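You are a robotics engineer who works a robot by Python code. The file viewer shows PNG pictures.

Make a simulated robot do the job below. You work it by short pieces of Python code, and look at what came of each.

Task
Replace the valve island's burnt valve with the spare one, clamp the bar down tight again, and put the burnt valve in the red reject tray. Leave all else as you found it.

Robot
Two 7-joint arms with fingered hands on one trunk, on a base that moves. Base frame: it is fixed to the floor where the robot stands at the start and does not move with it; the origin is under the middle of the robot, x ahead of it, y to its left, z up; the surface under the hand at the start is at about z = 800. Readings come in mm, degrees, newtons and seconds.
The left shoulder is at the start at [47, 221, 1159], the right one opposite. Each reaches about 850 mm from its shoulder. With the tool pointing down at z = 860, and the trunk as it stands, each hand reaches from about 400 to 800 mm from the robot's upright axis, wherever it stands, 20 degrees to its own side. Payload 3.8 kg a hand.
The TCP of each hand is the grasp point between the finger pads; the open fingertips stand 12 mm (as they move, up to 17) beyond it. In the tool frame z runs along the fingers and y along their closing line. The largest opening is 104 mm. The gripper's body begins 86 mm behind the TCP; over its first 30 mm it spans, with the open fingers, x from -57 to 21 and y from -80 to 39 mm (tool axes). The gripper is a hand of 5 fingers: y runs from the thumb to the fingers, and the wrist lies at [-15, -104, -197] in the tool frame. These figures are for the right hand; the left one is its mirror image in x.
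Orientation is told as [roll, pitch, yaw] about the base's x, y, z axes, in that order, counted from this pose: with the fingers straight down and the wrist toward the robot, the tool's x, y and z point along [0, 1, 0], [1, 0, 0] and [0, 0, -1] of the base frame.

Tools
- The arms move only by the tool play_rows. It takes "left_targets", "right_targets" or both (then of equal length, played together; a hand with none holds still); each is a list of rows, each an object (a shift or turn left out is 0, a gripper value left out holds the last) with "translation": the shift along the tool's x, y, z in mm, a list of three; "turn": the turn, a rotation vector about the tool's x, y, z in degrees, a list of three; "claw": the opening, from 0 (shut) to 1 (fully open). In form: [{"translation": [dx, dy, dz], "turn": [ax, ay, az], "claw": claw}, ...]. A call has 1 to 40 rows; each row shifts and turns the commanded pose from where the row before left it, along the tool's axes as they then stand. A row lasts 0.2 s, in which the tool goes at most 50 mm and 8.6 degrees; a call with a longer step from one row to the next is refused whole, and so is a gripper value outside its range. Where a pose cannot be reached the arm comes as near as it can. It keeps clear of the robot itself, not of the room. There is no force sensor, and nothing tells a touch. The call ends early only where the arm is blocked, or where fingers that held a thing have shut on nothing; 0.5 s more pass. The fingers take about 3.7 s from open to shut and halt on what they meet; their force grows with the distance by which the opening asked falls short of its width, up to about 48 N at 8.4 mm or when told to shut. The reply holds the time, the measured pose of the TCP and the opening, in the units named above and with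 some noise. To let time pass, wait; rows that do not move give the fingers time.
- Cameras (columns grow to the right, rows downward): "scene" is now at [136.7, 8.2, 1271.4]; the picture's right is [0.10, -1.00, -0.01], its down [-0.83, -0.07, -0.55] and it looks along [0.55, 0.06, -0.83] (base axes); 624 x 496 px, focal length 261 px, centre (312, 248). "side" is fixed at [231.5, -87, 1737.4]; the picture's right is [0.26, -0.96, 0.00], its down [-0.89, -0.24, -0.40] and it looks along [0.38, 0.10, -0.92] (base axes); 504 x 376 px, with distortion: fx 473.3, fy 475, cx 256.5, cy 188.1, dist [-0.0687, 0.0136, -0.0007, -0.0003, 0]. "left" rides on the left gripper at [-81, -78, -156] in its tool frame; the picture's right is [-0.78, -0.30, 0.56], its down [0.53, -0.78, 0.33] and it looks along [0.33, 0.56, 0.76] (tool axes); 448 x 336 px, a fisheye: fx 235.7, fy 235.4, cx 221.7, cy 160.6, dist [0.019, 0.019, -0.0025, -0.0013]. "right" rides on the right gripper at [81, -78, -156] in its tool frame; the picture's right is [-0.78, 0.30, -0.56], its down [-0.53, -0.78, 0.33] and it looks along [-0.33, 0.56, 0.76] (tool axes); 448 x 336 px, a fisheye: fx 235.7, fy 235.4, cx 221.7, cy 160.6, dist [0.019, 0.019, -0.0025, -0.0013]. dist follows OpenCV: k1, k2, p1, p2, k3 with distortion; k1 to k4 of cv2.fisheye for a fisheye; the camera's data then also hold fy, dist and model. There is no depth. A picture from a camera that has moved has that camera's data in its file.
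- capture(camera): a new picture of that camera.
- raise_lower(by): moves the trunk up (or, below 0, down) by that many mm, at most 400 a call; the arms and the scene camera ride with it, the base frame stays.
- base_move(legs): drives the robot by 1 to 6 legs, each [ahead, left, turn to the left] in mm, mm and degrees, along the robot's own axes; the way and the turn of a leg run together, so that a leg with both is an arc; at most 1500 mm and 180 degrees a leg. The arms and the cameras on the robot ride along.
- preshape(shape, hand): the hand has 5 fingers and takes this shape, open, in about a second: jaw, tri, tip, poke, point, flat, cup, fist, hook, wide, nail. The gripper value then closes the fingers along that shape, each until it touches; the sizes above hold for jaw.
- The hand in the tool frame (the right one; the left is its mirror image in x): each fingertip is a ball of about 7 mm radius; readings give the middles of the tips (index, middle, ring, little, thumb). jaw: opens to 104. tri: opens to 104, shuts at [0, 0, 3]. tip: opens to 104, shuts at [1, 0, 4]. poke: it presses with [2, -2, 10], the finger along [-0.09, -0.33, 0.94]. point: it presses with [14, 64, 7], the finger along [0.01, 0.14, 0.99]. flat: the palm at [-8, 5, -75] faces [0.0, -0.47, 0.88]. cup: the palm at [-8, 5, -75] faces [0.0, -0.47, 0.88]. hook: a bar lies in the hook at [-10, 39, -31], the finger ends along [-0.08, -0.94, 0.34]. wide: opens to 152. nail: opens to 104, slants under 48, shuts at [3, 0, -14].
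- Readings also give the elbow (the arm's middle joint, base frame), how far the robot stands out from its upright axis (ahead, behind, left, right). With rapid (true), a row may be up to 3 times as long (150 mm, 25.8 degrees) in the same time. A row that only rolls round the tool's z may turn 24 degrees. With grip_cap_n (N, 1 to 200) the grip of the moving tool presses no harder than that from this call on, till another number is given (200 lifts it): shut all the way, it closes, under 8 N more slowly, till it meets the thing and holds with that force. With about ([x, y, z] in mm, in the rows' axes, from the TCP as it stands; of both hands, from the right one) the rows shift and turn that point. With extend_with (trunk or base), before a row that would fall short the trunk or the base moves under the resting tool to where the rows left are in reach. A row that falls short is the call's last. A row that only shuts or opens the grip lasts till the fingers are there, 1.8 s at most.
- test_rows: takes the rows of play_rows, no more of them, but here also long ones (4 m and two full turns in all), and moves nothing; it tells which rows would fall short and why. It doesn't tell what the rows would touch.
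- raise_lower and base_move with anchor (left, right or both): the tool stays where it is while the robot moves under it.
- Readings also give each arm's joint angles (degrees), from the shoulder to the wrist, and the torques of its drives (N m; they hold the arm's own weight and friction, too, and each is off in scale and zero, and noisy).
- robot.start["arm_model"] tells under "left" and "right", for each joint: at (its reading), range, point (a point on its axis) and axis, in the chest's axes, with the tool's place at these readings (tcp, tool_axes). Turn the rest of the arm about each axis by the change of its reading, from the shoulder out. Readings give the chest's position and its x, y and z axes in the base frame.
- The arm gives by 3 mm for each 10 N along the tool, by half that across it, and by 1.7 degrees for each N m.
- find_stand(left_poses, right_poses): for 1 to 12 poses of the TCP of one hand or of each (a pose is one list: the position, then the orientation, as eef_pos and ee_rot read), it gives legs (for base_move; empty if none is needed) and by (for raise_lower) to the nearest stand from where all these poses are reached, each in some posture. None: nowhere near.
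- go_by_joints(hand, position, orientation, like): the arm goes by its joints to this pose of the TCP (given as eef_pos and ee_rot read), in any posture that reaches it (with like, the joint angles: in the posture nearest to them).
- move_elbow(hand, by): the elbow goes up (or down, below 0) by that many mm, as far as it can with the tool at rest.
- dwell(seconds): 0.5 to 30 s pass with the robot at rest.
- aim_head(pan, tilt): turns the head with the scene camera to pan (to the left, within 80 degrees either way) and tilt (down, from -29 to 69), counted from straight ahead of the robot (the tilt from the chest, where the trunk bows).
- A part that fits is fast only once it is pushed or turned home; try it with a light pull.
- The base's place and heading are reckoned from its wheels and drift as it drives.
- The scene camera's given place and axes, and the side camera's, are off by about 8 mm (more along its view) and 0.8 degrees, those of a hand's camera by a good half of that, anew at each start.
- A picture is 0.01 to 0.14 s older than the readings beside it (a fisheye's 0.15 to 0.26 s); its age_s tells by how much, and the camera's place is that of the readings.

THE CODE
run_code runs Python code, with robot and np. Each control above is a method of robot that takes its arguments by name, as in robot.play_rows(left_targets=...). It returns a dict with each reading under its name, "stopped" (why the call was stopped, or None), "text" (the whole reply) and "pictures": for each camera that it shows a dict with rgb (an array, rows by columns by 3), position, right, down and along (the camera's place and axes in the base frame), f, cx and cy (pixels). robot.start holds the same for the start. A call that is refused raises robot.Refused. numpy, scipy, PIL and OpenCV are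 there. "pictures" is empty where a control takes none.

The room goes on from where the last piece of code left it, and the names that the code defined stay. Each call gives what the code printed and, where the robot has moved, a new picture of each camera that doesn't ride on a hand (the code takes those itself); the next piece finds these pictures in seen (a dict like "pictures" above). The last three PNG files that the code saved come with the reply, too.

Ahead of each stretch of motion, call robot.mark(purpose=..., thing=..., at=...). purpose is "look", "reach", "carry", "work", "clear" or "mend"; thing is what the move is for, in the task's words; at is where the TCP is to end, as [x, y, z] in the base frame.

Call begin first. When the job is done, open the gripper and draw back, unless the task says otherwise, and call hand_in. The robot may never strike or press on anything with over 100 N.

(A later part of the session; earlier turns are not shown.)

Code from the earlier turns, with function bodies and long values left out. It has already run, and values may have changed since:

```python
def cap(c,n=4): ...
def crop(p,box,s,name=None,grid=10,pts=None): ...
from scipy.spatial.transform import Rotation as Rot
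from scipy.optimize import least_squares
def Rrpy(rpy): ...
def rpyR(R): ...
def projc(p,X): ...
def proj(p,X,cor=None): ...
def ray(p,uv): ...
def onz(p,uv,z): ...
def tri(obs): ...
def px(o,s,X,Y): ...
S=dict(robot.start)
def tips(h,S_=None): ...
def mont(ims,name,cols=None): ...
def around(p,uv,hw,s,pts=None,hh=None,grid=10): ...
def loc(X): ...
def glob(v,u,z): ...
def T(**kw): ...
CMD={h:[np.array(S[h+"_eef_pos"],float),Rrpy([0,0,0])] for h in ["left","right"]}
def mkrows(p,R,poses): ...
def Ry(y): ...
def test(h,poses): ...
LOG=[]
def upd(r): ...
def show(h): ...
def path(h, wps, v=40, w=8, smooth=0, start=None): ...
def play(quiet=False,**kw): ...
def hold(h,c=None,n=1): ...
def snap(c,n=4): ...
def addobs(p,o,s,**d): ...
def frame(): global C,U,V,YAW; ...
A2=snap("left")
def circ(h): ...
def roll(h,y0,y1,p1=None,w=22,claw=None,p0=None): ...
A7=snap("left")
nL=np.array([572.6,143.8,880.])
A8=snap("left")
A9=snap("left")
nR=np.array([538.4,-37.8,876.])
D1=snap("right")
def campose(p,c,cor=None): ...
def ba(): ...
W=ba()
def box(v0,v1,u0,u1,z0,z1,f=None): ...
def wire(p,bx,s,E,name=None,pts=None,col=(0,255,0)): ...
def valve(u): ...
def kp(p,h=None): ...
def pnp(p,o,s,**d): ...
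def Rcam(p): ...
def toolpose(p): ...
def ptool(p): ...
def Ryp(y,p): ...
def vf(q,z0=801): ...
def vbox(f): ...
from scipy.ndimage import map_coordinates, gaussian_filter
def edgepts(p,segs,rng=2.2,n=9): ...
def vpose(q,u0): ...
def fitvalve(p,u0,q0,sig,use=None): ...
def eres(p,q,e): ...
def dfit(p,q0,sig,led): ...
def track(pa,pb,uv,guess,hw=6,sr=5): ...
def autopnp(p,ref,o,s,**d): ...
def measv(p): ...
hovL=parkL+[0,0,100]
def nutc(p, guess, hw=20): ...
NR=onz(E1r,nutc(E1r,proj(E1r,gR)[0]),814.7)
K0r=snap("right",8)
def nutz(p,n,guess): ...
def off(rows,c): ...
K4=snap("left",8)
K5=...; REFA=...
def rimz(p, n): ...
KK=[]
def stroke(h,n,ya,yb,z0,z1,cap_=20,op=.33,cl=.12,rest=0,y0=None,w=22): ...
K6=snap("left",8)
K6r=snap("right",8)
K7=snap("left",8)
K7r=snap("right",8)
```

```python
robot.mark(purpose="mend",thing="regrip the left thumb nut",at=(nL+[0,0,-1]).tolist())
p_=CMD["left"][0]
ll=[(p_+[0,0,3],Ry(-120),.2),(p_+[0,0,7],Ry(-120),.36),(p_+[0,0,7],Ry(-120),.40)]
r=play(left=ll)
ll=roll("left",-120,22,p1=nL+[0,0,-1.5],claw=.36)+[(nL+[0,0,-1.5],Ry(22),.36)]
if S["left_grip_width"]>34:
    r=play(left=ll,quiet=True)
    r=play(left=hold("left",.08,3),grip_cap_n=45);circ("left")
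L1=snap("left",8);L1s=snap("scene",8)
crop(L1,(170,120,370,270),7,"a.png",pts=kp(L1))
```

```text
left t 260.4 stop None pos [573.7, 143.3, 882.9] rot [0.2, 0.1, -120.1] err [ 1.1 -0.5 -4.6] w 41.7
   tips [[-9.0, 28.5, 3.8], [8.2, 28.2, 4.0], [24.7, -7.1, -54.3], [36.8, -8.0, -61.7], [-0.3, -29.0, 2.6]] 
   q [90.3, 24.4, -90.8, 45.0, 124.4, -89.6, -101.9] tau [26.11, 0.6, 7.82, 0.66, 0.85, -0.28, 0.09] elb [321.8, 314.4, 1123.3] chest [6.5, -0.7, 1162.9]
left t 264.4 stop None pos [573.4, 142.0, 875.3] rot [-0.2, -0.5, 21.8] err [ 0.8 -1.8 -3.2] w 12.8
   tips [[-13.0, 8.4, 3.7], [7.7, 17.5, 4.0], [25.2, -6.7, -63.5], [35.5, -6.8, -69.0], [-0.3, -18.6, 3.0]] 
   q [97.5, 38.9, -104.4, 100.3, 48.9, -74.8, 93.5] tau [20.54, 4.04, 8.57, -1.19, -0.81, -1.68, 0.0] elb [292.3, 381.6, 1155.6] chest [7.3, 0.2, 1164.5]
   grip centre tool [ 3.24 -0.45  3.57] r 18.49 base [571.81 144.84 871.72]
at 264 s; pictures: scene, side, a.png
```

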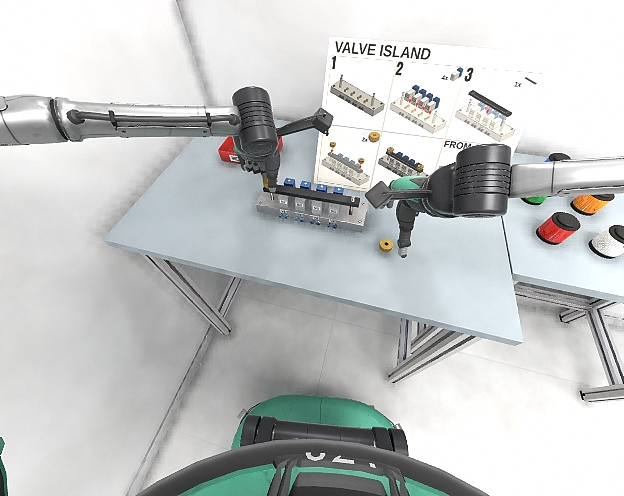

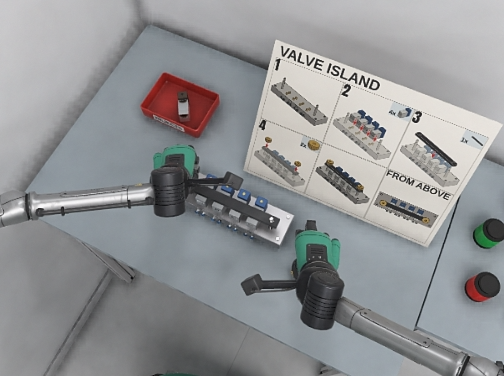

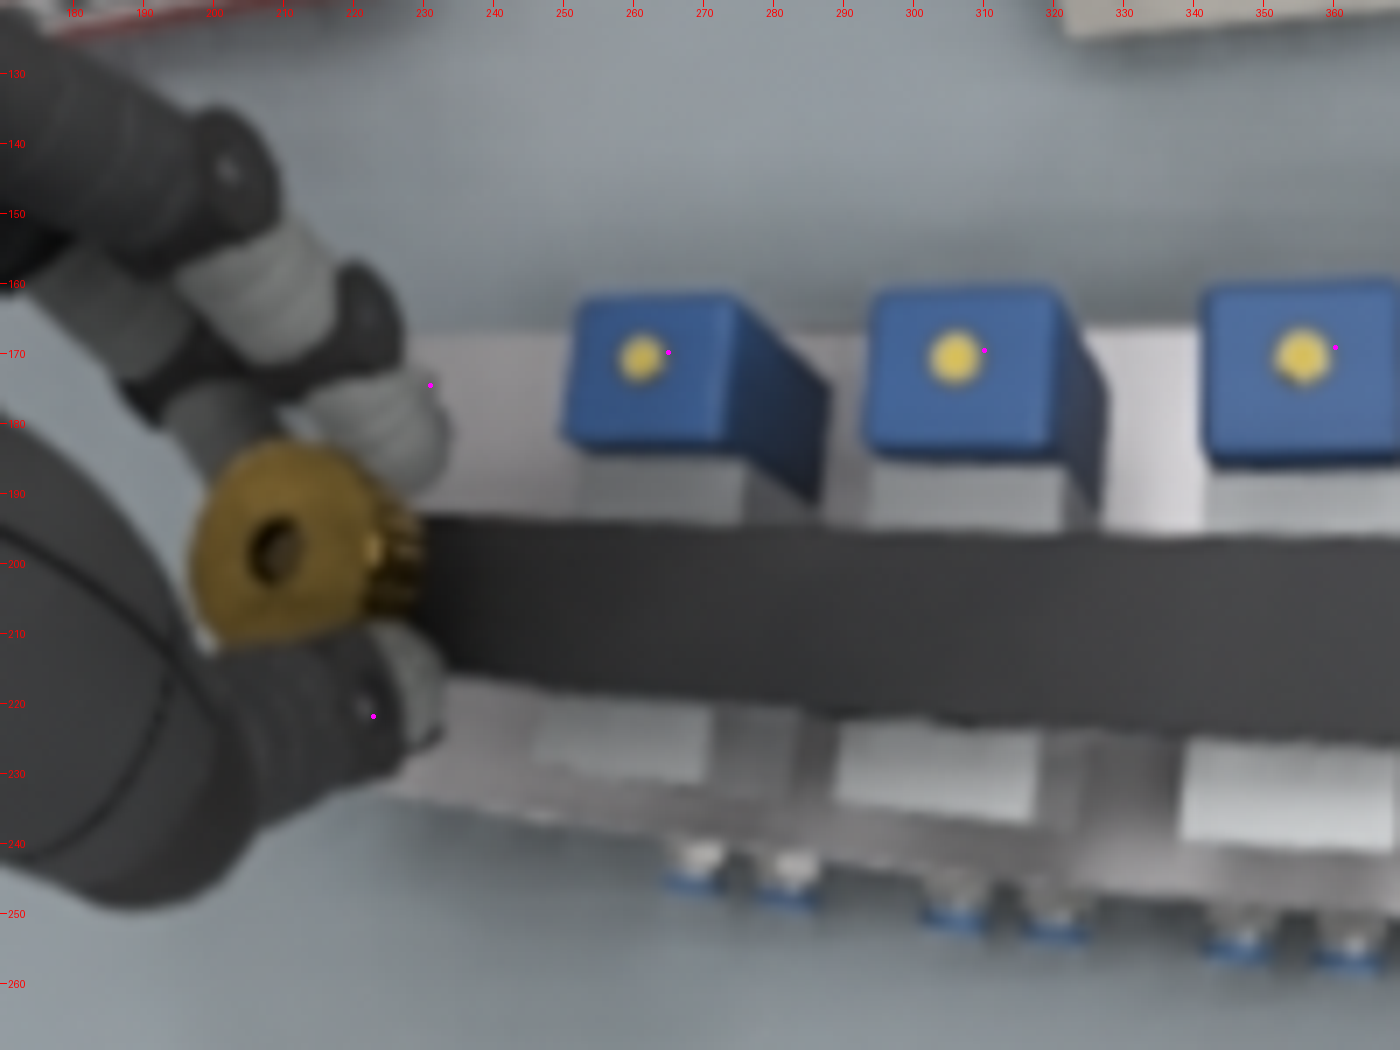

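```python
pL=nL+[0,0,-.5]
r=play(left=hold("left",.31)+[(pL,Ry(22),.31)]+[(pL,Ry(22),.12)]*3,grip_cap_n=28);circ("left")
AM=robot.start["arm_model"]
def jac(h):
    m=AM[h];q=np.radians(np.array(S[h+"_joint angles"])-m["at"]);R=np.eye(3);t=np.zeros(3);ax=[];pt=[]
    for i in range(7):
        a=np.array(m["axis"][i]);p=np.array(m["point"][i]);ax.append(R@a);pt.append(R@p+t)
        Ri=Rot.from_rotvec(a*q[i]).as_matrix();t=R@(p-Ri@p)+t;R=R@Ri
    tcp=R@np.array(m["tcp"])+t;Rc=np.array(S["chest axes"]).T
    return np.array([np.r_[Rc@np.cross(a,tcp-p)/1000,Rc@a] for a,p in zip(ax,pt)])
LL=[snap("left",8)];TT=[(np.array(S["left_joint torques"]),jac("left"))]
robot.mark(purpose="work",thing="tighten the left thumb nut",at=pL.tolist())
for y in (10,-2):
    r=play(left=[(pL,Ry(y+6),.12)]+[(pL,Ry(y),.12)]*2);circ("left")
    LL.append(snap("left",8));TT.append((np.array(S["left_joint torques"]),jac("left")))
print(TT[-1][1])
def bright(p,g=1.8):q=dict(p);q["rgb"]=np.clip(p["rgb"]*g,0,255).astype(np.uint8);return q
mont([crop(bright(p),(190,170,245,225),10) for p in LL],"a.png")
```

```text
left t 267.1 stop None pos [572.9, 143.8, 875.2] rot [0.0, -0.1, 22.0] err [ 0.3  0.  -4.3] w 20.8
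   tips [[-8.5, 16.1, 3.1], [9.1, 18.2, 3.0], [24.3, -6.2, -64.1], [35.5, -6.8, -69.0], [-1.2, -17.9, 2.5]] 
   q [97.5, 39.1, -104.4, 100.2, 49.2, -75.0, 93.4] tau [22.68, 0.3, 11.15, -0.83, -1.5, -0.2, 0.14] elb [293.3, 382.5, 1152.3] chest [7.2, 0.2, 1164.5]
   grip centre tool [2.27 0.63 2.87] r 18.85 base [572.64 146.14 872.33]
left t 267.9 stop None pos [572.6, 143.9, 875.1] rot [0.1, -0.2, 10.1] err [ 0.   0.1 -4.4] w 20.0
   tips [[-8.5, 16.1, 3.1], [8.7, 16.8, 2.2], [25.2, -4.8, -66.1], [37.7, -5.8, -71.0], [-1.4, -17.5, 2.0]] 
   q [97.5, 43.1, -104.4, 102.4, 48.9, -66.7, 82.3] tau [22.99, 0.77, 12.8, -0.61, -1.71, 0.03, 0.12] elb [279.2, 400.0, 1152.9] chest [7.2, 0.6, 1164.5]
   grip centre tool [0.75 0.5  2.43] r 18.13 base [572.97 144.73 872.67]
left t 268.6 stop None pos [572.7, 144.0, 874.9] rot [0.2, 0.2, -1.8] err [ 0.1  0.2 -4.6] w 19.8
   tips [[-8.5, 16.1, 3.1], [9.8, 15.5, 2.7], [25.2, -4.8, -66.1], [37.7, -5.8, -71.0], [-1.4, -17.5, 2.0]] 
   q [97.5, 46.1, -104.4, 102.6, 51.5, -58.5, 69.3] tau [23.19, 0.61, 13.3, -1.14, -1.8, 0.61, 0.12] elb [269.6, 412.0, 1151.1] chest [7.1, 0.6, 1164.5]
   grip centre tool [0.14 0.38 2.6 ] r 17.94 base [573.07 144.14 872.3 ]
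[[ 0.28  0.    0.53  0.   -1.    0.  ]
 [ 0.08  0.52  0.   -0.    0.    1.  ]
 [ 0.21 -0.2   0.43 -0.69 -0.72 -0.  ]
 [-0.31 -0.34 -0.   -0.18  0.17 -0.97]
 [-0.16 -0.08 -0.08 -0.53  0.81  0.24]
 [ 0.06 -0.21  0.05 -0.76 -0.33 -0.56]
 [ 0.01 -0.04  0.01 -0.6   0.01  0.8 ]]
at 269 s; pictures: scene, side, a.png
```

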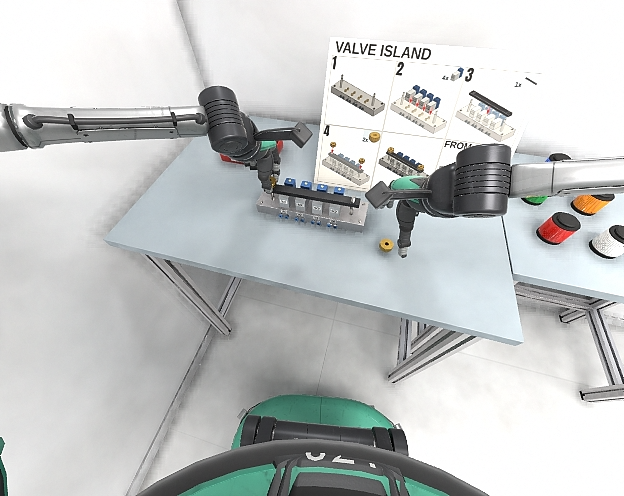

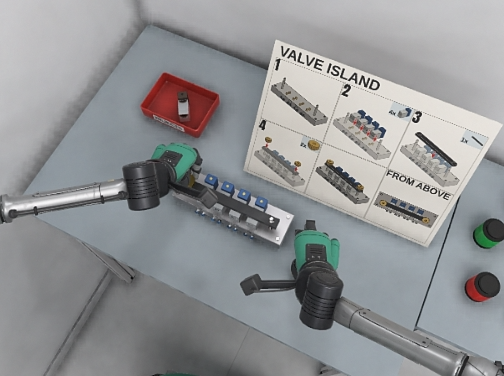

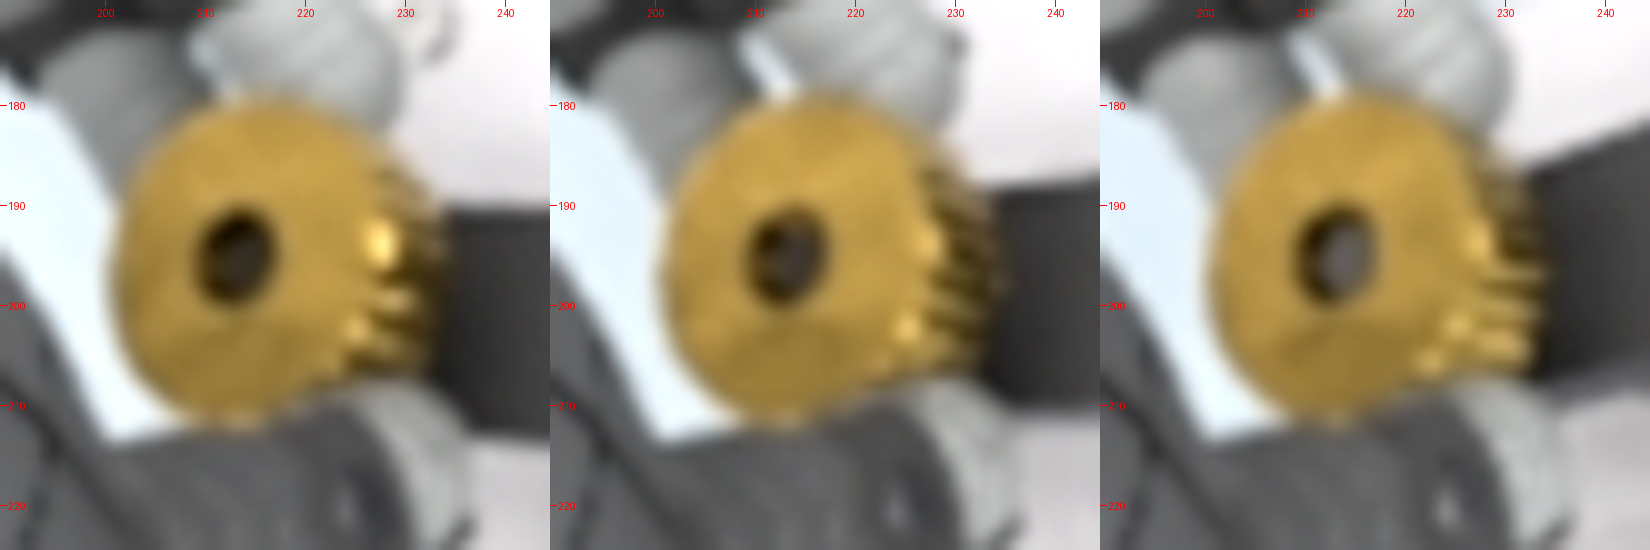

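```python
def creep(h,p,y0,y1,base,step=24,thr=.16,cl=.12):
    y=y0;out=[]
    while y>y1+1e-6:
        yn=max(y-step,y1)
        r=play(**{h:[(p,Ry((y+yn)/2),cl),(p,Ry(yn),cl)]},quiet=True);y=yn
        t=np.array(S[h+"_fingertips"])[[0,1,4]];tau=S[h+"_joint torques"]
        print(y,"tau",tau,"tips",t.tolist(),"err",np.array(S[h+"_eef_pos"])-p,S[h+"_ee_rot"][2]);out.append(snap(h,6))
        if r["stopped"] or abs(tau[6]-base)>thr or t[2,2]<0 or t[:2,1].min()<11.5:break
    return y,out
yL,o_=creep("left",pL+[0,0,.3],-2,-50,.12)
mont([crop(bright(p),(190,170,245,225),10) for p in o_],"a.png")
```

```text
-26 tau [21.82, 0.42, 13.08, -0.76, -1.03, 1.07, 0.02] tips [[-8.5, 16.1, 3.1], [9.8, 15.5, 2.7], [-1.4, -17.5, 2.0]] err [-2.4 -0.4 -5.4] -25.8
-50 tau [21.37, -4.11, 12.34, 2.43, 0.79, 0.77, 0.08] tips [[-8.7, 18.3, 4.1], [9.0, 14.5, 2.3], [-3.2, -17.1, 2.2]] err [ 1.4  3.3 -4.6] -49.6
at 270 s; pictures: scene, side, a.png
```

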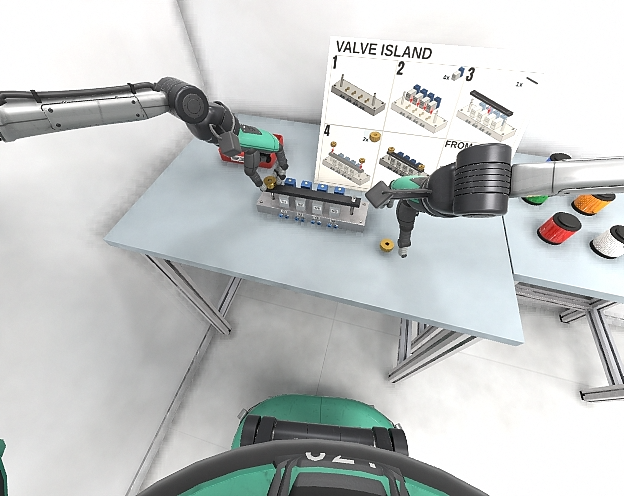

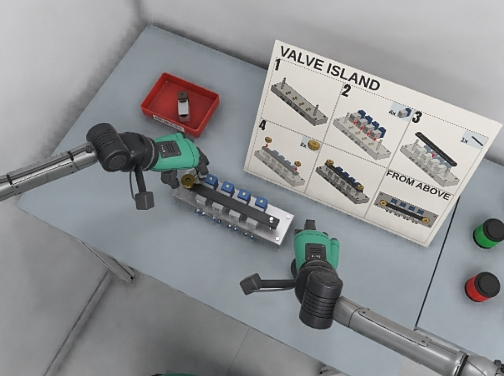

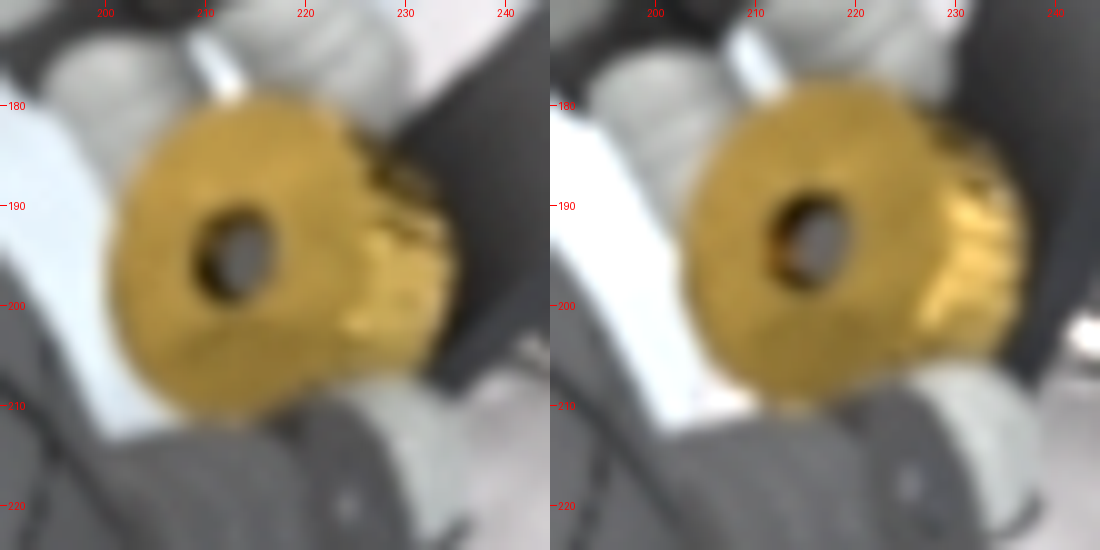

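```python
def kin(h,s):
    m=AM[h];q=np.radians(np.array(s[h+"_joint angles"])-m["at"]);R=np.eye(3);t=np.zeros(3);ax=[];pt=[]
    Rc=np.array(s["chest axes"]).T
    for i in range(7):
        a=np.array(m["axis"][i]);p=np.array(m["point"][i]);ax.append(Rc@R@a);pt.append(Rc@(R@p+t)/1000)
        Ri=Rot.from_rotvec(a*q[i]).as_matrix();t=R@(p-Ri@p)+t;R=R@Ri
    return np.array(ax),np.array(pt),Rc@(R@np.array(m["tcp"])+t)/1000
def feats(h,s):
    ax,pt,tcp=kin(h,s);g=lambda X:np.cross(ax,X-pt)[:,2]
    Rt=Rrpy(s[h+"_ee_rot"]);e=g(pt[3]);w=g(pt[5]);hd=g(pt[5]+.45*(tcp-pt[5]))-w
    e[3:]=0;w[4:]=0
    return e,w,hd
def Jm(h,s):
    ax,pt,tcp=kin(h,s);return np.c_[np.cross(ax,tcp-pt),ax]
GM={}
for h in ["left","right"]:
    free=[s for s in LOG if s[h+"_grip_width"]>40 and not 178<s["t"]<187 or (h=="right" and 145<s["t"]<196)]
    F=[feats(h,s) for s in free];Tq=np.array([s[h+"_joint torques"] for s in free])
    mod=lambda x,f:(x[0]*f[0]+x[1]*f[1]+x[2]*f[2])*(1+x[3:10])+x[10:17]
    wt=np.array([.5,.5,.4,.3,.1,.08,.03])
    sol=least_squares(lambda x:np.r_[np.concatenate([(mod(x,f)-t)/wt for f,t in zip(F,Tq)]),x[3:10]/.05,x[10:17]/(3*wt)],np.r_[20,30,10,np.zeros(14)])
    GM[h]=sol.x;print(h,len(free),sol.x,np.std([(mod(sol.x,f)-t) for f,t in zip(F,Tq)],0))
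def wrench(h,s):
    d=np.array(s[h+"_joint torques"])-mod(GM[h],feats(h,s));J=Jm(h,s);wt=np.array([.6,.6,.5,.4,.12,.1,.035])
    A=np.r_[J/wt[:,None],np.diag([.02,.02,.02,1/.04,1/.04,1.])];return np.linalg.lstsq(A,np.r_[d/wt,np.zeros(6)],rcond=None)[0]
for s in LOG:
    if s["left_grip_width"]<30:print(s["t"],s["left_ee_rot"][2],wrench("left",s))
for s in LOG:
    if 70<s["t"]<135:print("R",s["t"],s["right_ee_rot"][2],wrench("right",s))
```

```text
left 42 [38.62 24.25 18.53  0.    0.02  0.13 -0.15  0.06 -0.11 -0.    1.67 -0.13 -0.11  0.31 -0.12 -0.16  0.01] [0.47 0.43 0.25 0.14 0.07 0.06 0.02]
right 60 [24.73 20.87 17.76 -0.05  0.06  0.01 -0.03  0.02 -0.02  0.   -0.61 -0.44 -0.49 -0.27  0.01  0.01  0.01] [0.34 0.34 0.28 0.21 0.05 0.05 0.03]
8.2 -119.9 [-2.2  -1.63  1.07 -0.01 -0.    0.08]
10.4 0.2 [-1.23 -5.28 -1.07  0.01  0.   -0.01]
14.2 120.2 [ 1.29 -1.95  1.14  0.   -0.    0.04]
19.7 -119.9 [-1.14 -5.17 -0.97 -0.01  0.    0.03]
22.7 119.8 [-2.39  0.59  3.01 -0.01  0.    0.11]
31.0 120.0 [-0.62 -0.83 10.5  -0.   -0.    0.06]
39.2 119.8 [ 4.18  0.17  6.45 -0.01  0.   -0.04]
47.3 120.1 [ 2.06 -2.33  9.12 -0.    0.    0.06]
55.6 119.9 [-0.67  0.25 -0.66  0.   -0.   -0.02]
61.1 -9.9 [-0.21 -0.87 -3.18 -0.   -0.    0.01]
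61.6 -9.9 [ 2.   -1.79 -8.67  0.    0.   -0.06]
206.7 -9.8 [ 1.26 -0.99 -3.68  0.   -0.    0.01]
210.7 117.8 [-0.12  0.17 -0.71 -0.   -0.    0.02]
212.6 117.7 [-0.52 -0.07 -0.73  0.01 -0.    0.01]
213.5 117.8 [-0.6   0.27 -8.8   0.    0.   -0.01]
217.3 -120.1 [ 1.48 -1.03 -9.11  0.    0.    0.02]
225.4 -120.3 [ 1.2  -2.36  0.46  0.01  0.   -0.03]
233.2 -120.1 [ 1.48 -3.04 -2.09 -0.    0.   -0.02]
241.1 -120.1 [-1.   -3.91 -0.15  0.    0.    0.03]
249.3 -119.7 [ 0.92 -3.4  -1.73  0.01  0.    0.02]
258.3 -120.5 [ 2.12 16.28 -5.06 -0.   -0.    0.04]
264.4 21.8 [-1.91  6.36 -2.1  -0.01 -0.    0.2 ]
267.1 22.0 [ 2.67  0.97 -0.39  0.   -0.    0.03]
267.9 10.1 [ 2.89  0.96  2.05  0.   -0.   -0.  ]
268.6 -1.8 [ 5.77 -0.07  1.1  -0.   -0.   -0.05]
269.3 -25.8 [ 4.97 -0.48 -0.16 -0.   -0.   -0.07]
270.1 -49.6 [-1.46 -4.8  -0.19  0.01  0.   -0.23]
R 72.8 -135.0 [-1.89  0.01  0.42  0.01  0.    0.04]
R 75.6 48.4 [ 1.57 -1.05 -0.97  0.   -0.    0.  ]
R 82.5 48.4 [ 1.21  1.02 -0.36  0.01  0.    0.13]
R 89.1 48.4 [3.77 0.62 0.64 0.01 0.   0.07]
R 95.8 48.1 [ 2.92 -0.1   1.02 -0.    0.   -0.02]
R 102.5 48.1 [ 2.8   1.   -0.24  0.    0.    0.05]
R 109.5 48.1 [ 3.49  0.65 -1.13  0.    0.   -0.05]
R 116.4 48.3 [ 3.88  1.83  5.96 -0.    0.    0.03]
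R 123.4 48.0 [ 2.43 -0.95  5.77 -0.    0.    0.06]
R 130.5 48.2 [ 1.67  0.83 -0.21  0.   -0.   -0.05]
R 133.6 10.2 [ 1.54  0.96 -2.03 -0.    0.    0.03]
at 270 s; pictures: none, as the robot has not moved
```

```python
pL=nL+[-.3,.2,1.]
robot.mark(purpose="work",thing="tighten the left thumb nut",at=pL.tolist())
r=play(left=hold("left",.32)+[(pL,Ry(-50),.32)]+roll("left",-50,25,p0=pL,claw=.32)+[(pL,Ry(25),.12)]*3,grip_cap_n=28);circ("left");print(wrench("left",S))
def creep(h,p,y0,y1,step=12,thr=.2,cl=.12):
    y=y0;out=[snap(h,8)]
    while y>y1+1e-6:
        yn=max(y-step,y1)
        r=play(**{h:[(p,Ry((y+yn)/2),cl),(p,Ry(yn),cl)]},quiet=True);y=yn
        t=np.array(S[h+"_fingertips"])[[0,1,4]];w=wrench(h,S)
        print(y,"wrench",w,"tips",t.tolist(),"err",np.array(S[h+"_eef_pos"])-p,S[h+"_ee_rot"][2]);out.append(snap(h,8))
        if r["stopped"] or -w[5]>thr or t[2,2]<0 or t[:2,1].min()<11.5:break
    return y,out
yL,o_=creep("left",pL,25,-35)
mont([crop(bright(p),(190,170,245,225),9) for p in o_],"a.png",3)
L2r=snap("right",8);mont([crop(p,(90,0,230,160),5) for p in (K0r,L2r)],"b.png")
```

```text
left t 274.1 stop None pos [571.5, 143.4, 875.8] rot [0.1, -0.1, 25.1] err [-0.8 -0.6 -5.2] w 22.3
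   tips [[-9.3, 16.7, 2.4], [10.4, 16.8, 1.9], [24.7, -6.4, -63.8], [35.8, -6.5, -68.5], [-0.4, -17.3, 2.1]] 
   q [93.3, 39.0, -98.7, 99.9, 47.1, -79.7, 93.7] tau [23.12, 1.14, 11.48, -0.34, -1.87, -0.14, 0.14] elb [292.8, 384.2, 1138.2] chest [7.3, -0.6, 1163.2]
   grip centre tool [0.63 1.13 2.13] r 18.46 base [572.26 144.46 873.67]
[ 3.66  1.31  0.23  0.   -0.01 -0.01]
13 wrench [ 3.9  -0.24 -1.51  0.   -0.   -0.06] tips [[-9.3, 16.7, 2.4], [10.1, 16.4, 2.2], [-1.4, -17.5, 1.9]] err [-0.6  1.1 -3.6] 13.3
1 wrench [ 3.11 -1.75  1.19 -0.   -0.   -0.12] tips [[-9.3, 16.7, 2.4], [10.1, 16.4, 2.2], [-1.4, -17.5, 1.9]] err [-0.4  1.2 -3.5] 1.2
-11 wrench [ 4.13  0.27 -0.55  0.01 -0.01 -0.02] tips [[-9.2, 15.7, 3.3], [10.1, 16.4, 2.2], [0.2, -17.8, 2.1]] err [-0.2  1.2 -3.6] -11.0
-23 wrench [ 6.36 -0.72  0.48  0.01 -0.   -0.01] tips [[-9.2, 15.7, 3.3], [10.1, 16.4, 2.2], [0.2, -17.8, 2.1]] err [-1.   0.  -3.5] -22.8
-35 wrench [ 4.2  -1.55 -1.74  0.01 -0.   -0.11] tips [[-8.5, 16.5, 2.8], [10.1, 16.4, 2.2], [-1.5, -17.9, 2.4]] err [-0.7  0.4 -3.6] -34.6
at 278 s; pictures: scene, side, a.png, b.png
```

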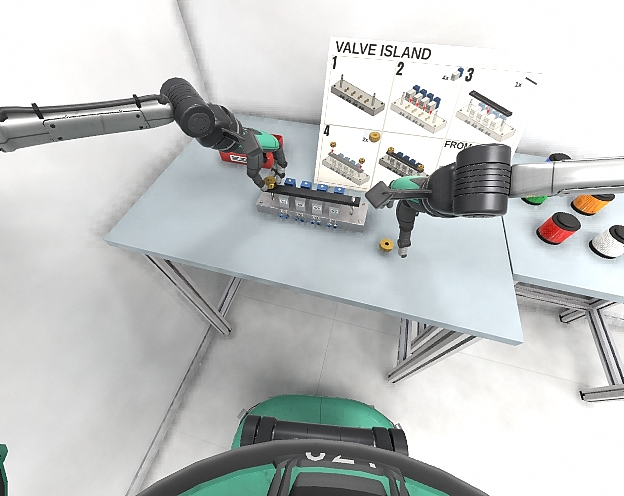

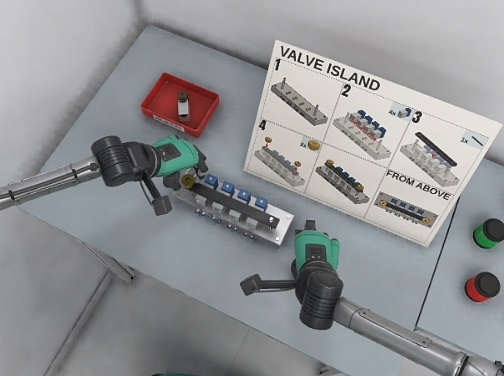

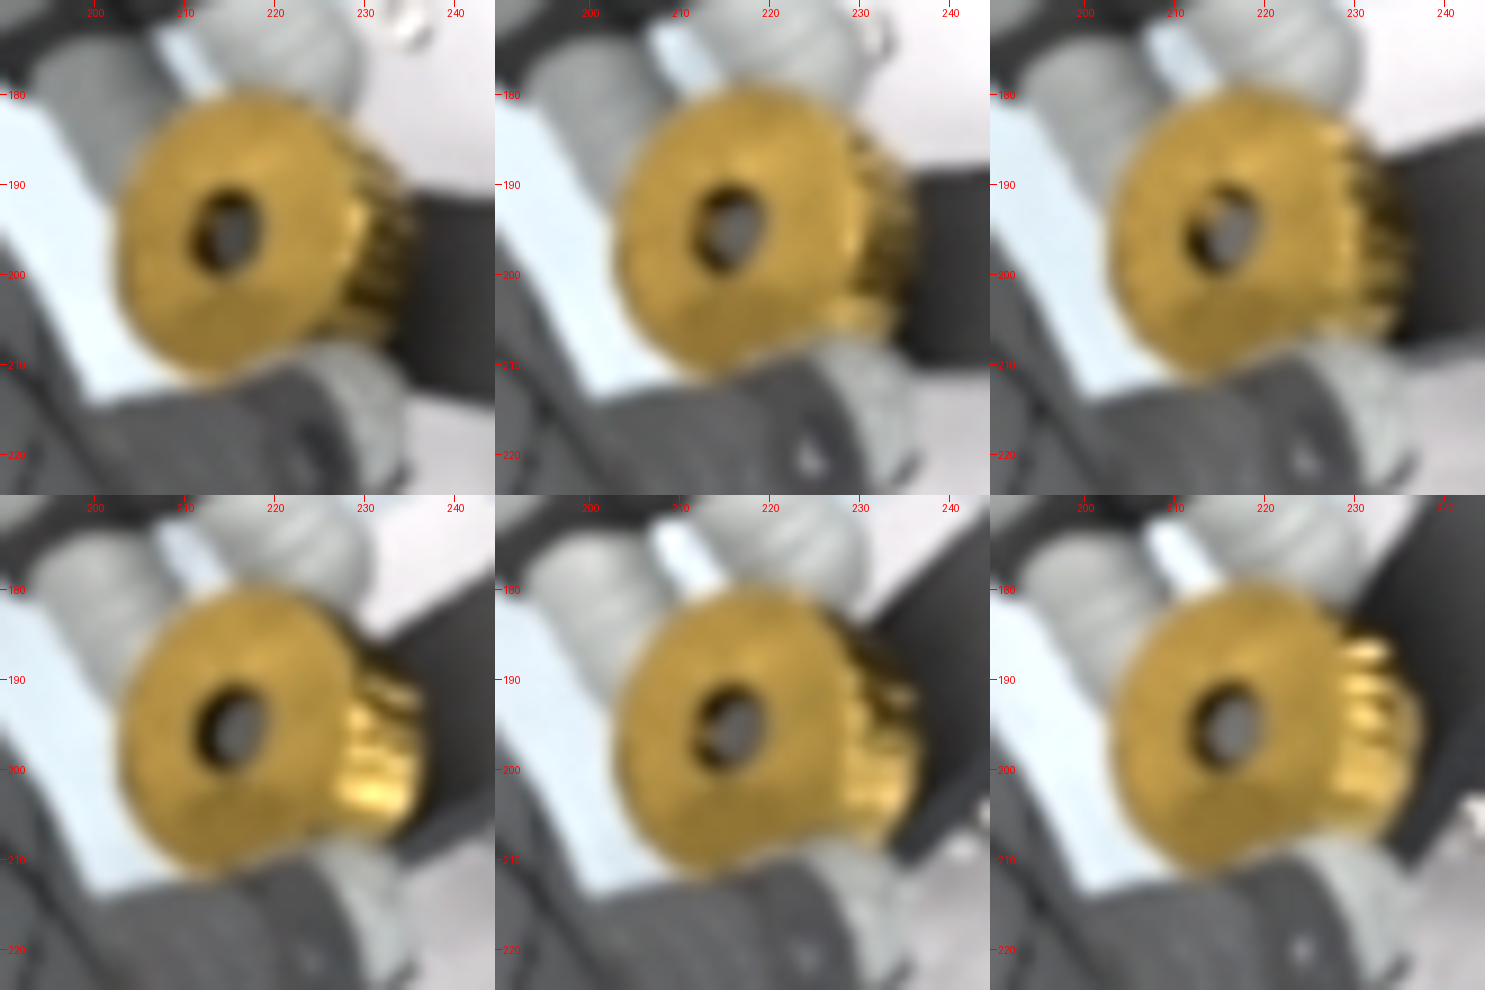

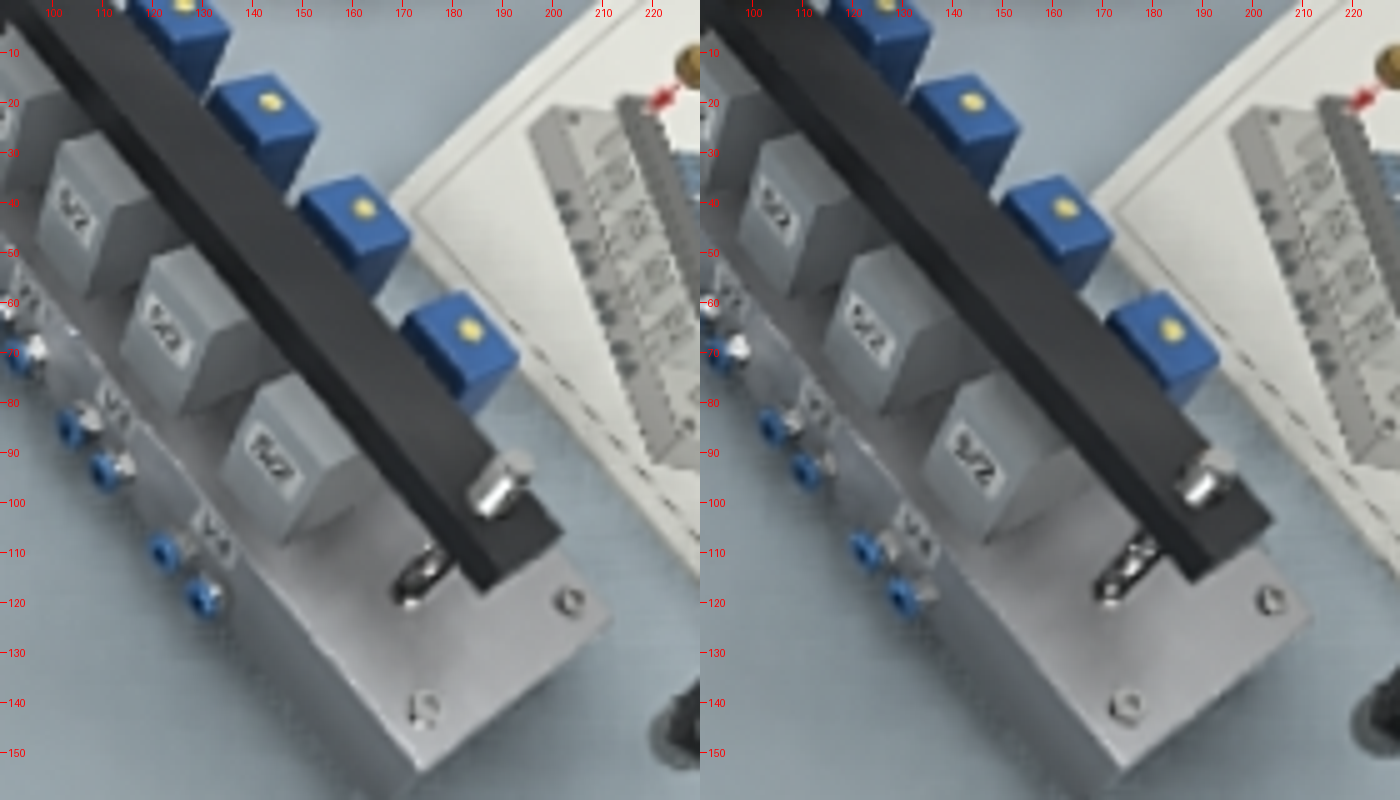

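```python
robot.mark(purpose="mend",thing="ease the left thumb nut so the bar lies flat",at=pL.tolist())
def barend(p):
    a=np.array([186.,117.]);b=np.array([174.,141.]);c_=np.array([183.7,65.5])
    s=track(K0r,p,c_,c_)[0]-c_
    return (track(K0r,p,a,a,hw=5)[0]-a-s),(track(K0r,p,np.array([201.,105.5]),np.array([201.,105.5]),hw=4)[0]-[201,105.5]-s)
print(barend(K6r),barend(K7r),barend(L2r))
ll=roll("left",-35,25,w=15);ll+=[ll[-1]]*2
r=play(left=ll);print(wrench("left",S))
L3r=snap("right",8);print(barend(L3r));mont([crop(p,(90,0,230,160),5) for p in (K0r,L3r)],"b.png")
```

```text
(array([ 0.  , -0.17]), array([ 0.  , -0.17])) (array([-0.67,  0.17]), array([-0.5 ,  0.17])) (array([ 1.83, -2.17]), array([ 1.83, -2.5 ]))
left t 279.8 stop None pos [572.7, 143.7, 877.0] rot [-0.5, -0.2, 25.0] err [ 0.4 -0.3 -4. ] w 20.7
   tips [[-8.0, 15.2, 2.3], [9.8, 15.7, 3.0], [24.8, -4.1, -65.8], [36.5, -5.3, -71.2], [1.1, -18.2, 1.7]] 
   q [93.6, 39.2, -99.0, 100.1, 47.1, -79.2, 94.1] tau [22.45, 1.73, 11.67, -0.77, -1.89, -0.21, 0.17] elb [289.6, 383.8, 1135.3] chest [7.5, 0.3, 1162.9]
[ 4.2   1.75 -0.53  0.   -0.    0.03]
(array([ 0.83, -1.  ]), array([ 0.83, -1.33]))
at 280 s; pictures: scene, side, b.png
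```

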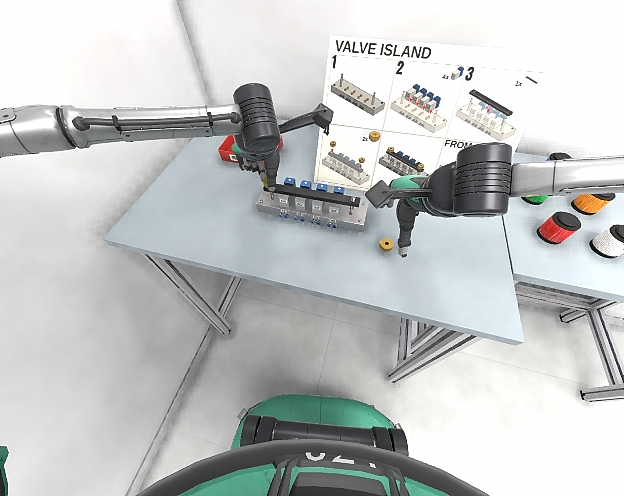

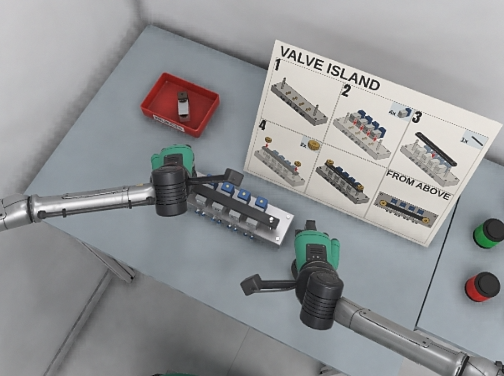

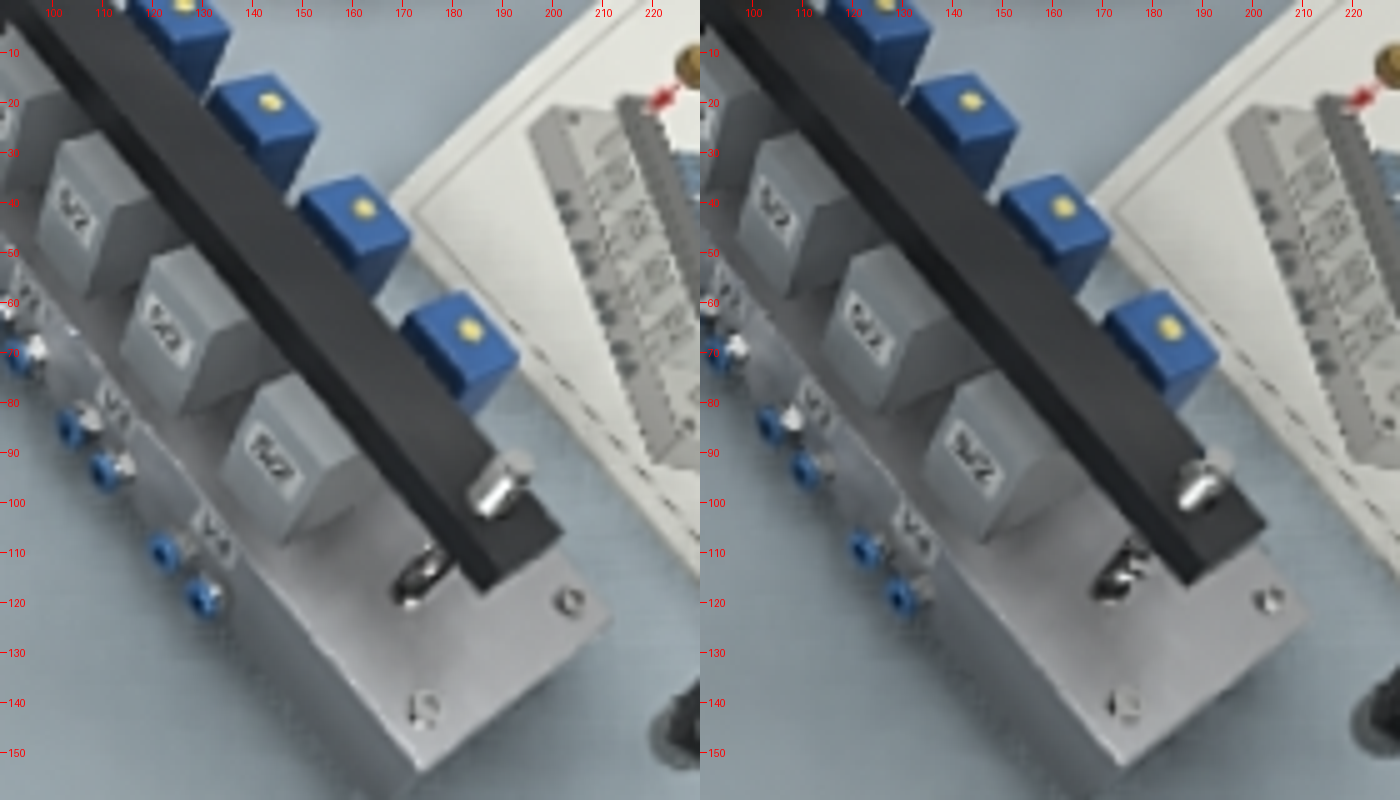

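```python
ll=roll("left",25,78,w=15);ll+=[ll[-1]]*2
r=play(left=ll);print(wrench("left",S))
L4r=snap("right",8);print(barend(L4r));mont([crop(p,(90,0,230,160),5) for p in (K0r,L4r)],"b.png")
NR=onz(L4r,nutc(L4r,proj(L4r,NR)[0]),814.7);print(NR,toolpose(L4r)[0],CMD["right"][0])
```

```text
left t 281.3 stop None pos [573.0, 143.7, 877.2] rot [0.1, 0.1, 77.9] err [ 0.7 -0.3 -3.8] w 21.0
   tips [[-7.6, 17.0, 2.9], [9.8, 15.7, 3.0], [24.8, -4.1, -65.8], [36.5, -5.3, -71.2], [0.2, -18.4, 2.1]] 
   q [89.7, 20.7, -93.1, 75.8, 57.1, -108.0, 131.0] tau [24.38, 1.5, 8.47, 0.07, -1.14, -1.03, 0.13] elb [327.0, 294.6, 1118.8] chest [7.3, -1.5, 1163.5]
[ 0.17  2.92 -0.96  0.   -0.    0.04]
(array([-0.17,  0.  ]), array([-0.17, -0.33]))
[ 469.45 -113.02  814.7 ] [ 471.17 -114.44  871.61] [ 469.59 -112.73  868.  ]
at 281 s; pictures: scene, side, b.png
```

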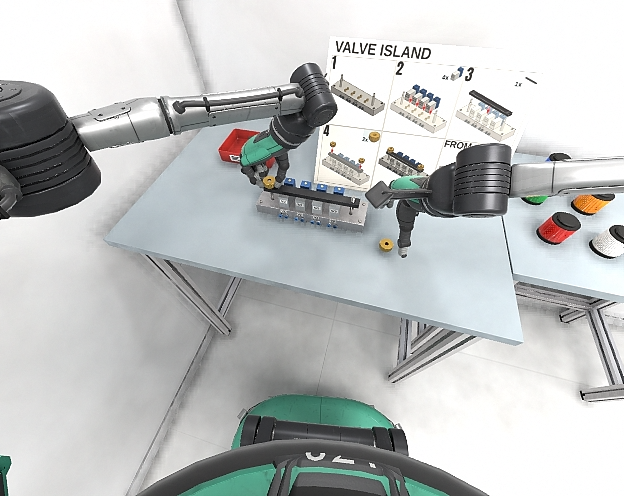

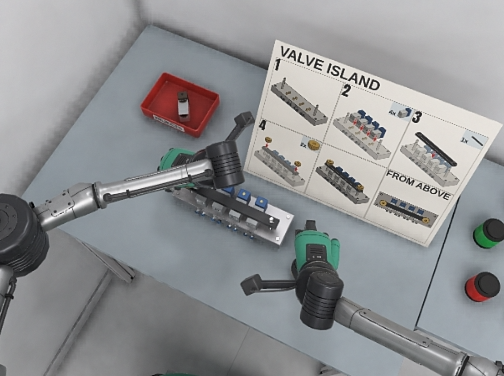

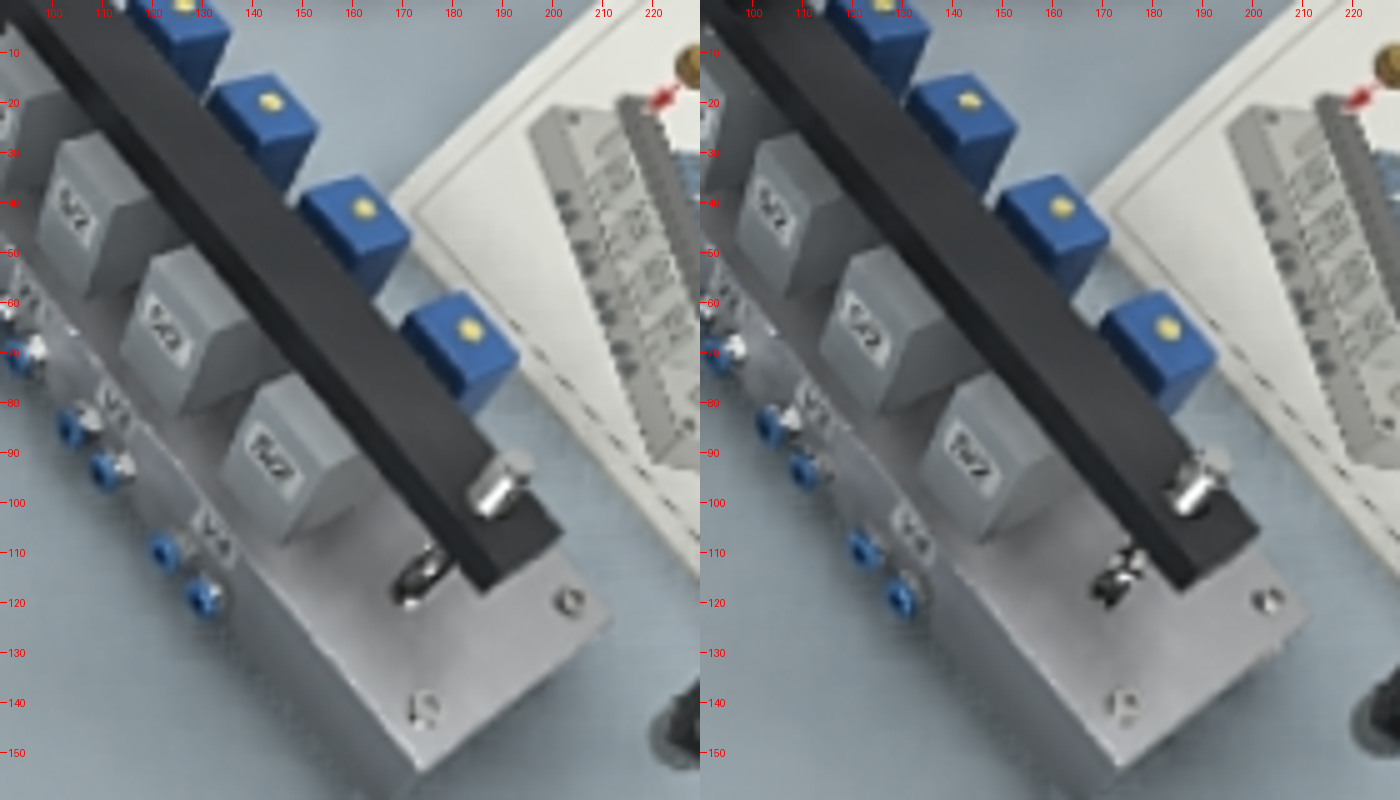

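```python
pickR=np.array([468.1,-111.6,809.3])
robot.mark(purpose="clear",thing="left thumb nut",at=hovL.tolist())
ll=hold("left",.40);ll+=path("left",[(pL+[0,0,30],Ry(74),.40)],v=15,start=ll[-1])
r=play(left=ll,quiet=True)
robot.mark(purpose="reach",thing="right thumb nut on the table",at=pickR.tolist())
ll=path("left",[(hovL,Ry(-10),.40)],v=24)
rr=path("right",[(pickR+[0,0,20],Ry(10),.44)],v=5.5);rr+=[(pickR+[0,0,z],Ry(10),.44) for z in (12,5,0)]
r=play(left=ll,right=rr)
r=play(right=hold("right",.12,3),grip_cap_n=18);circ("right")
M1=snap("right",8);M1l=snap("left",8)
robot.mark(purpose="carry",thing="right thumb nut onto its stud",at=(nR+[0,0,4]).tolist())
rr=path("right",[(pickR+[0,0,50],Ry(15)),(glob(-30,-135,908),Ry(32)),(nR+[0,0,32],Ry(46)),(nR+[0,0,20],Ry(48))],v=24,smooth=.7)
rr+=[(nR+[0,0,15],Ry(48),.12)]*3
t_=test("right",rr).split("\n")[0];print(t_)
if "every" in t_ and 15<S["right_grip_width"]<25:r=play(right=rr);circ("right")
M2=snap("right",8);M2l=snap("left",8);M2s=snap("scene",8)
mont([crop(p,(185,165,255,235),7) for p in (D1,M1,M2)],"a.png")
crop(M2,(120,60,270,260),6,"b.png",pts=kp(M2))
mont([crop(M2l,(340,0,435,70),8,pts=kp(M2l)),crop(M2s,(325,170,380,228),12,pts=kp(M2s))],"c.png")
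```

```text
left t 286.4 stop None pos [500.9, 216.6, 907.0] rot [0.1, -0.2, -10.1] err [ 0.26 -0.23 -4.  ] w 42.2
   tips [[-8.4, 28.0, 3.5], [9.4, 27.9, 4.0], [25.1, -6.8, -54.7], [36.7, -8.9, -61.7], [-0.7, -28.7, 3.1]] 
   q [98.7, 69.8, -101.1, 120.9, 56.2, -55.4, 52.6] tau [15.62, -1.12, 10.74, 0.67, -0.71, 0.27, 0.1] elb [175.1, 484.1, 1155.1] chest [8.2, 0.2, 1164.9]
right t 286.4 stop None pos [469.2, -111.1, 813.1] rot [0.1, 0.0, 10.0] err [1.1 0.5 3.8] w 54.2
   tips [[8.7, 41.7, 4.5], [-8.8, 30.6, 4.0], [-26.2, -7.4, -55.5], [-36.0, -8.4, -62.3], [-0.6, -30.7, 2.4]] 
   q [103.3, 46.6, -123.5, 120.0, -144.4, 53.7, -91.6] tau [11.2, -0.26, 7.49, 0.49, -0.62, -0.06, 0.11] elb [264.0, -414.8, 1164.6] chest [8.2, 0.2, 1164.9]
right t 288.5 stop None pos [469.3, -111.1, 813.1] rot [0.1, 0.0, 10.0] err [1.2 0.5 3.8] w 22.6
   tips [[7.5, 18.3, 2.9], [-9.4, 16.6, 4.1], [-24.9, -6.1, -64.0], [-36.2, -7.1, -69.1], [1.4, -18.1, 1.9]] 
   q [103.3, 46.6, -123.5, 120.0, -144.4, 53.7, -91.6] tau [11.63, -0.62, 6.65, 0.36, -0.61, -0.06, 0.05] elb [264.0, -414.8, 1164.6] chest [8.2, 0.2, 1164.9]
   grip centre tool [0.73 0.72 2.97] r 18.83 base [ 469.88 -110.25  810.13]
every row is in reach
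right t 291.0 stop None pos [537.9, -37.2, 894.3] rot [0.1, 0.0, 47.9] err [-0.5  0.6  3.3] w 23.3
   tips [[7.5, 18.3, 2.9], [-9.4, 16.6, 4.1], [-25.1, -5.2, -65.2], [-36.4, -6.1, -71.2], [-0.2, -18.2, 1.8]] 
   q [112.7, 35.7, -119.8, 99.4, -92.5, 31.9, -161.1] tau [14.65, -0.31, 7.82, -1.34, -0.18, -0.86, 0.14] elb [294.2, -372.9, 1210.0] chest [8.5, 0.3, 1164.4]
   grip centre tool [0.74 0.66 2.93] r 18.89 base [537.79 -36.21 891.37]
at 291 s; pictures: scene, side, a.png, b.png, c.png
```

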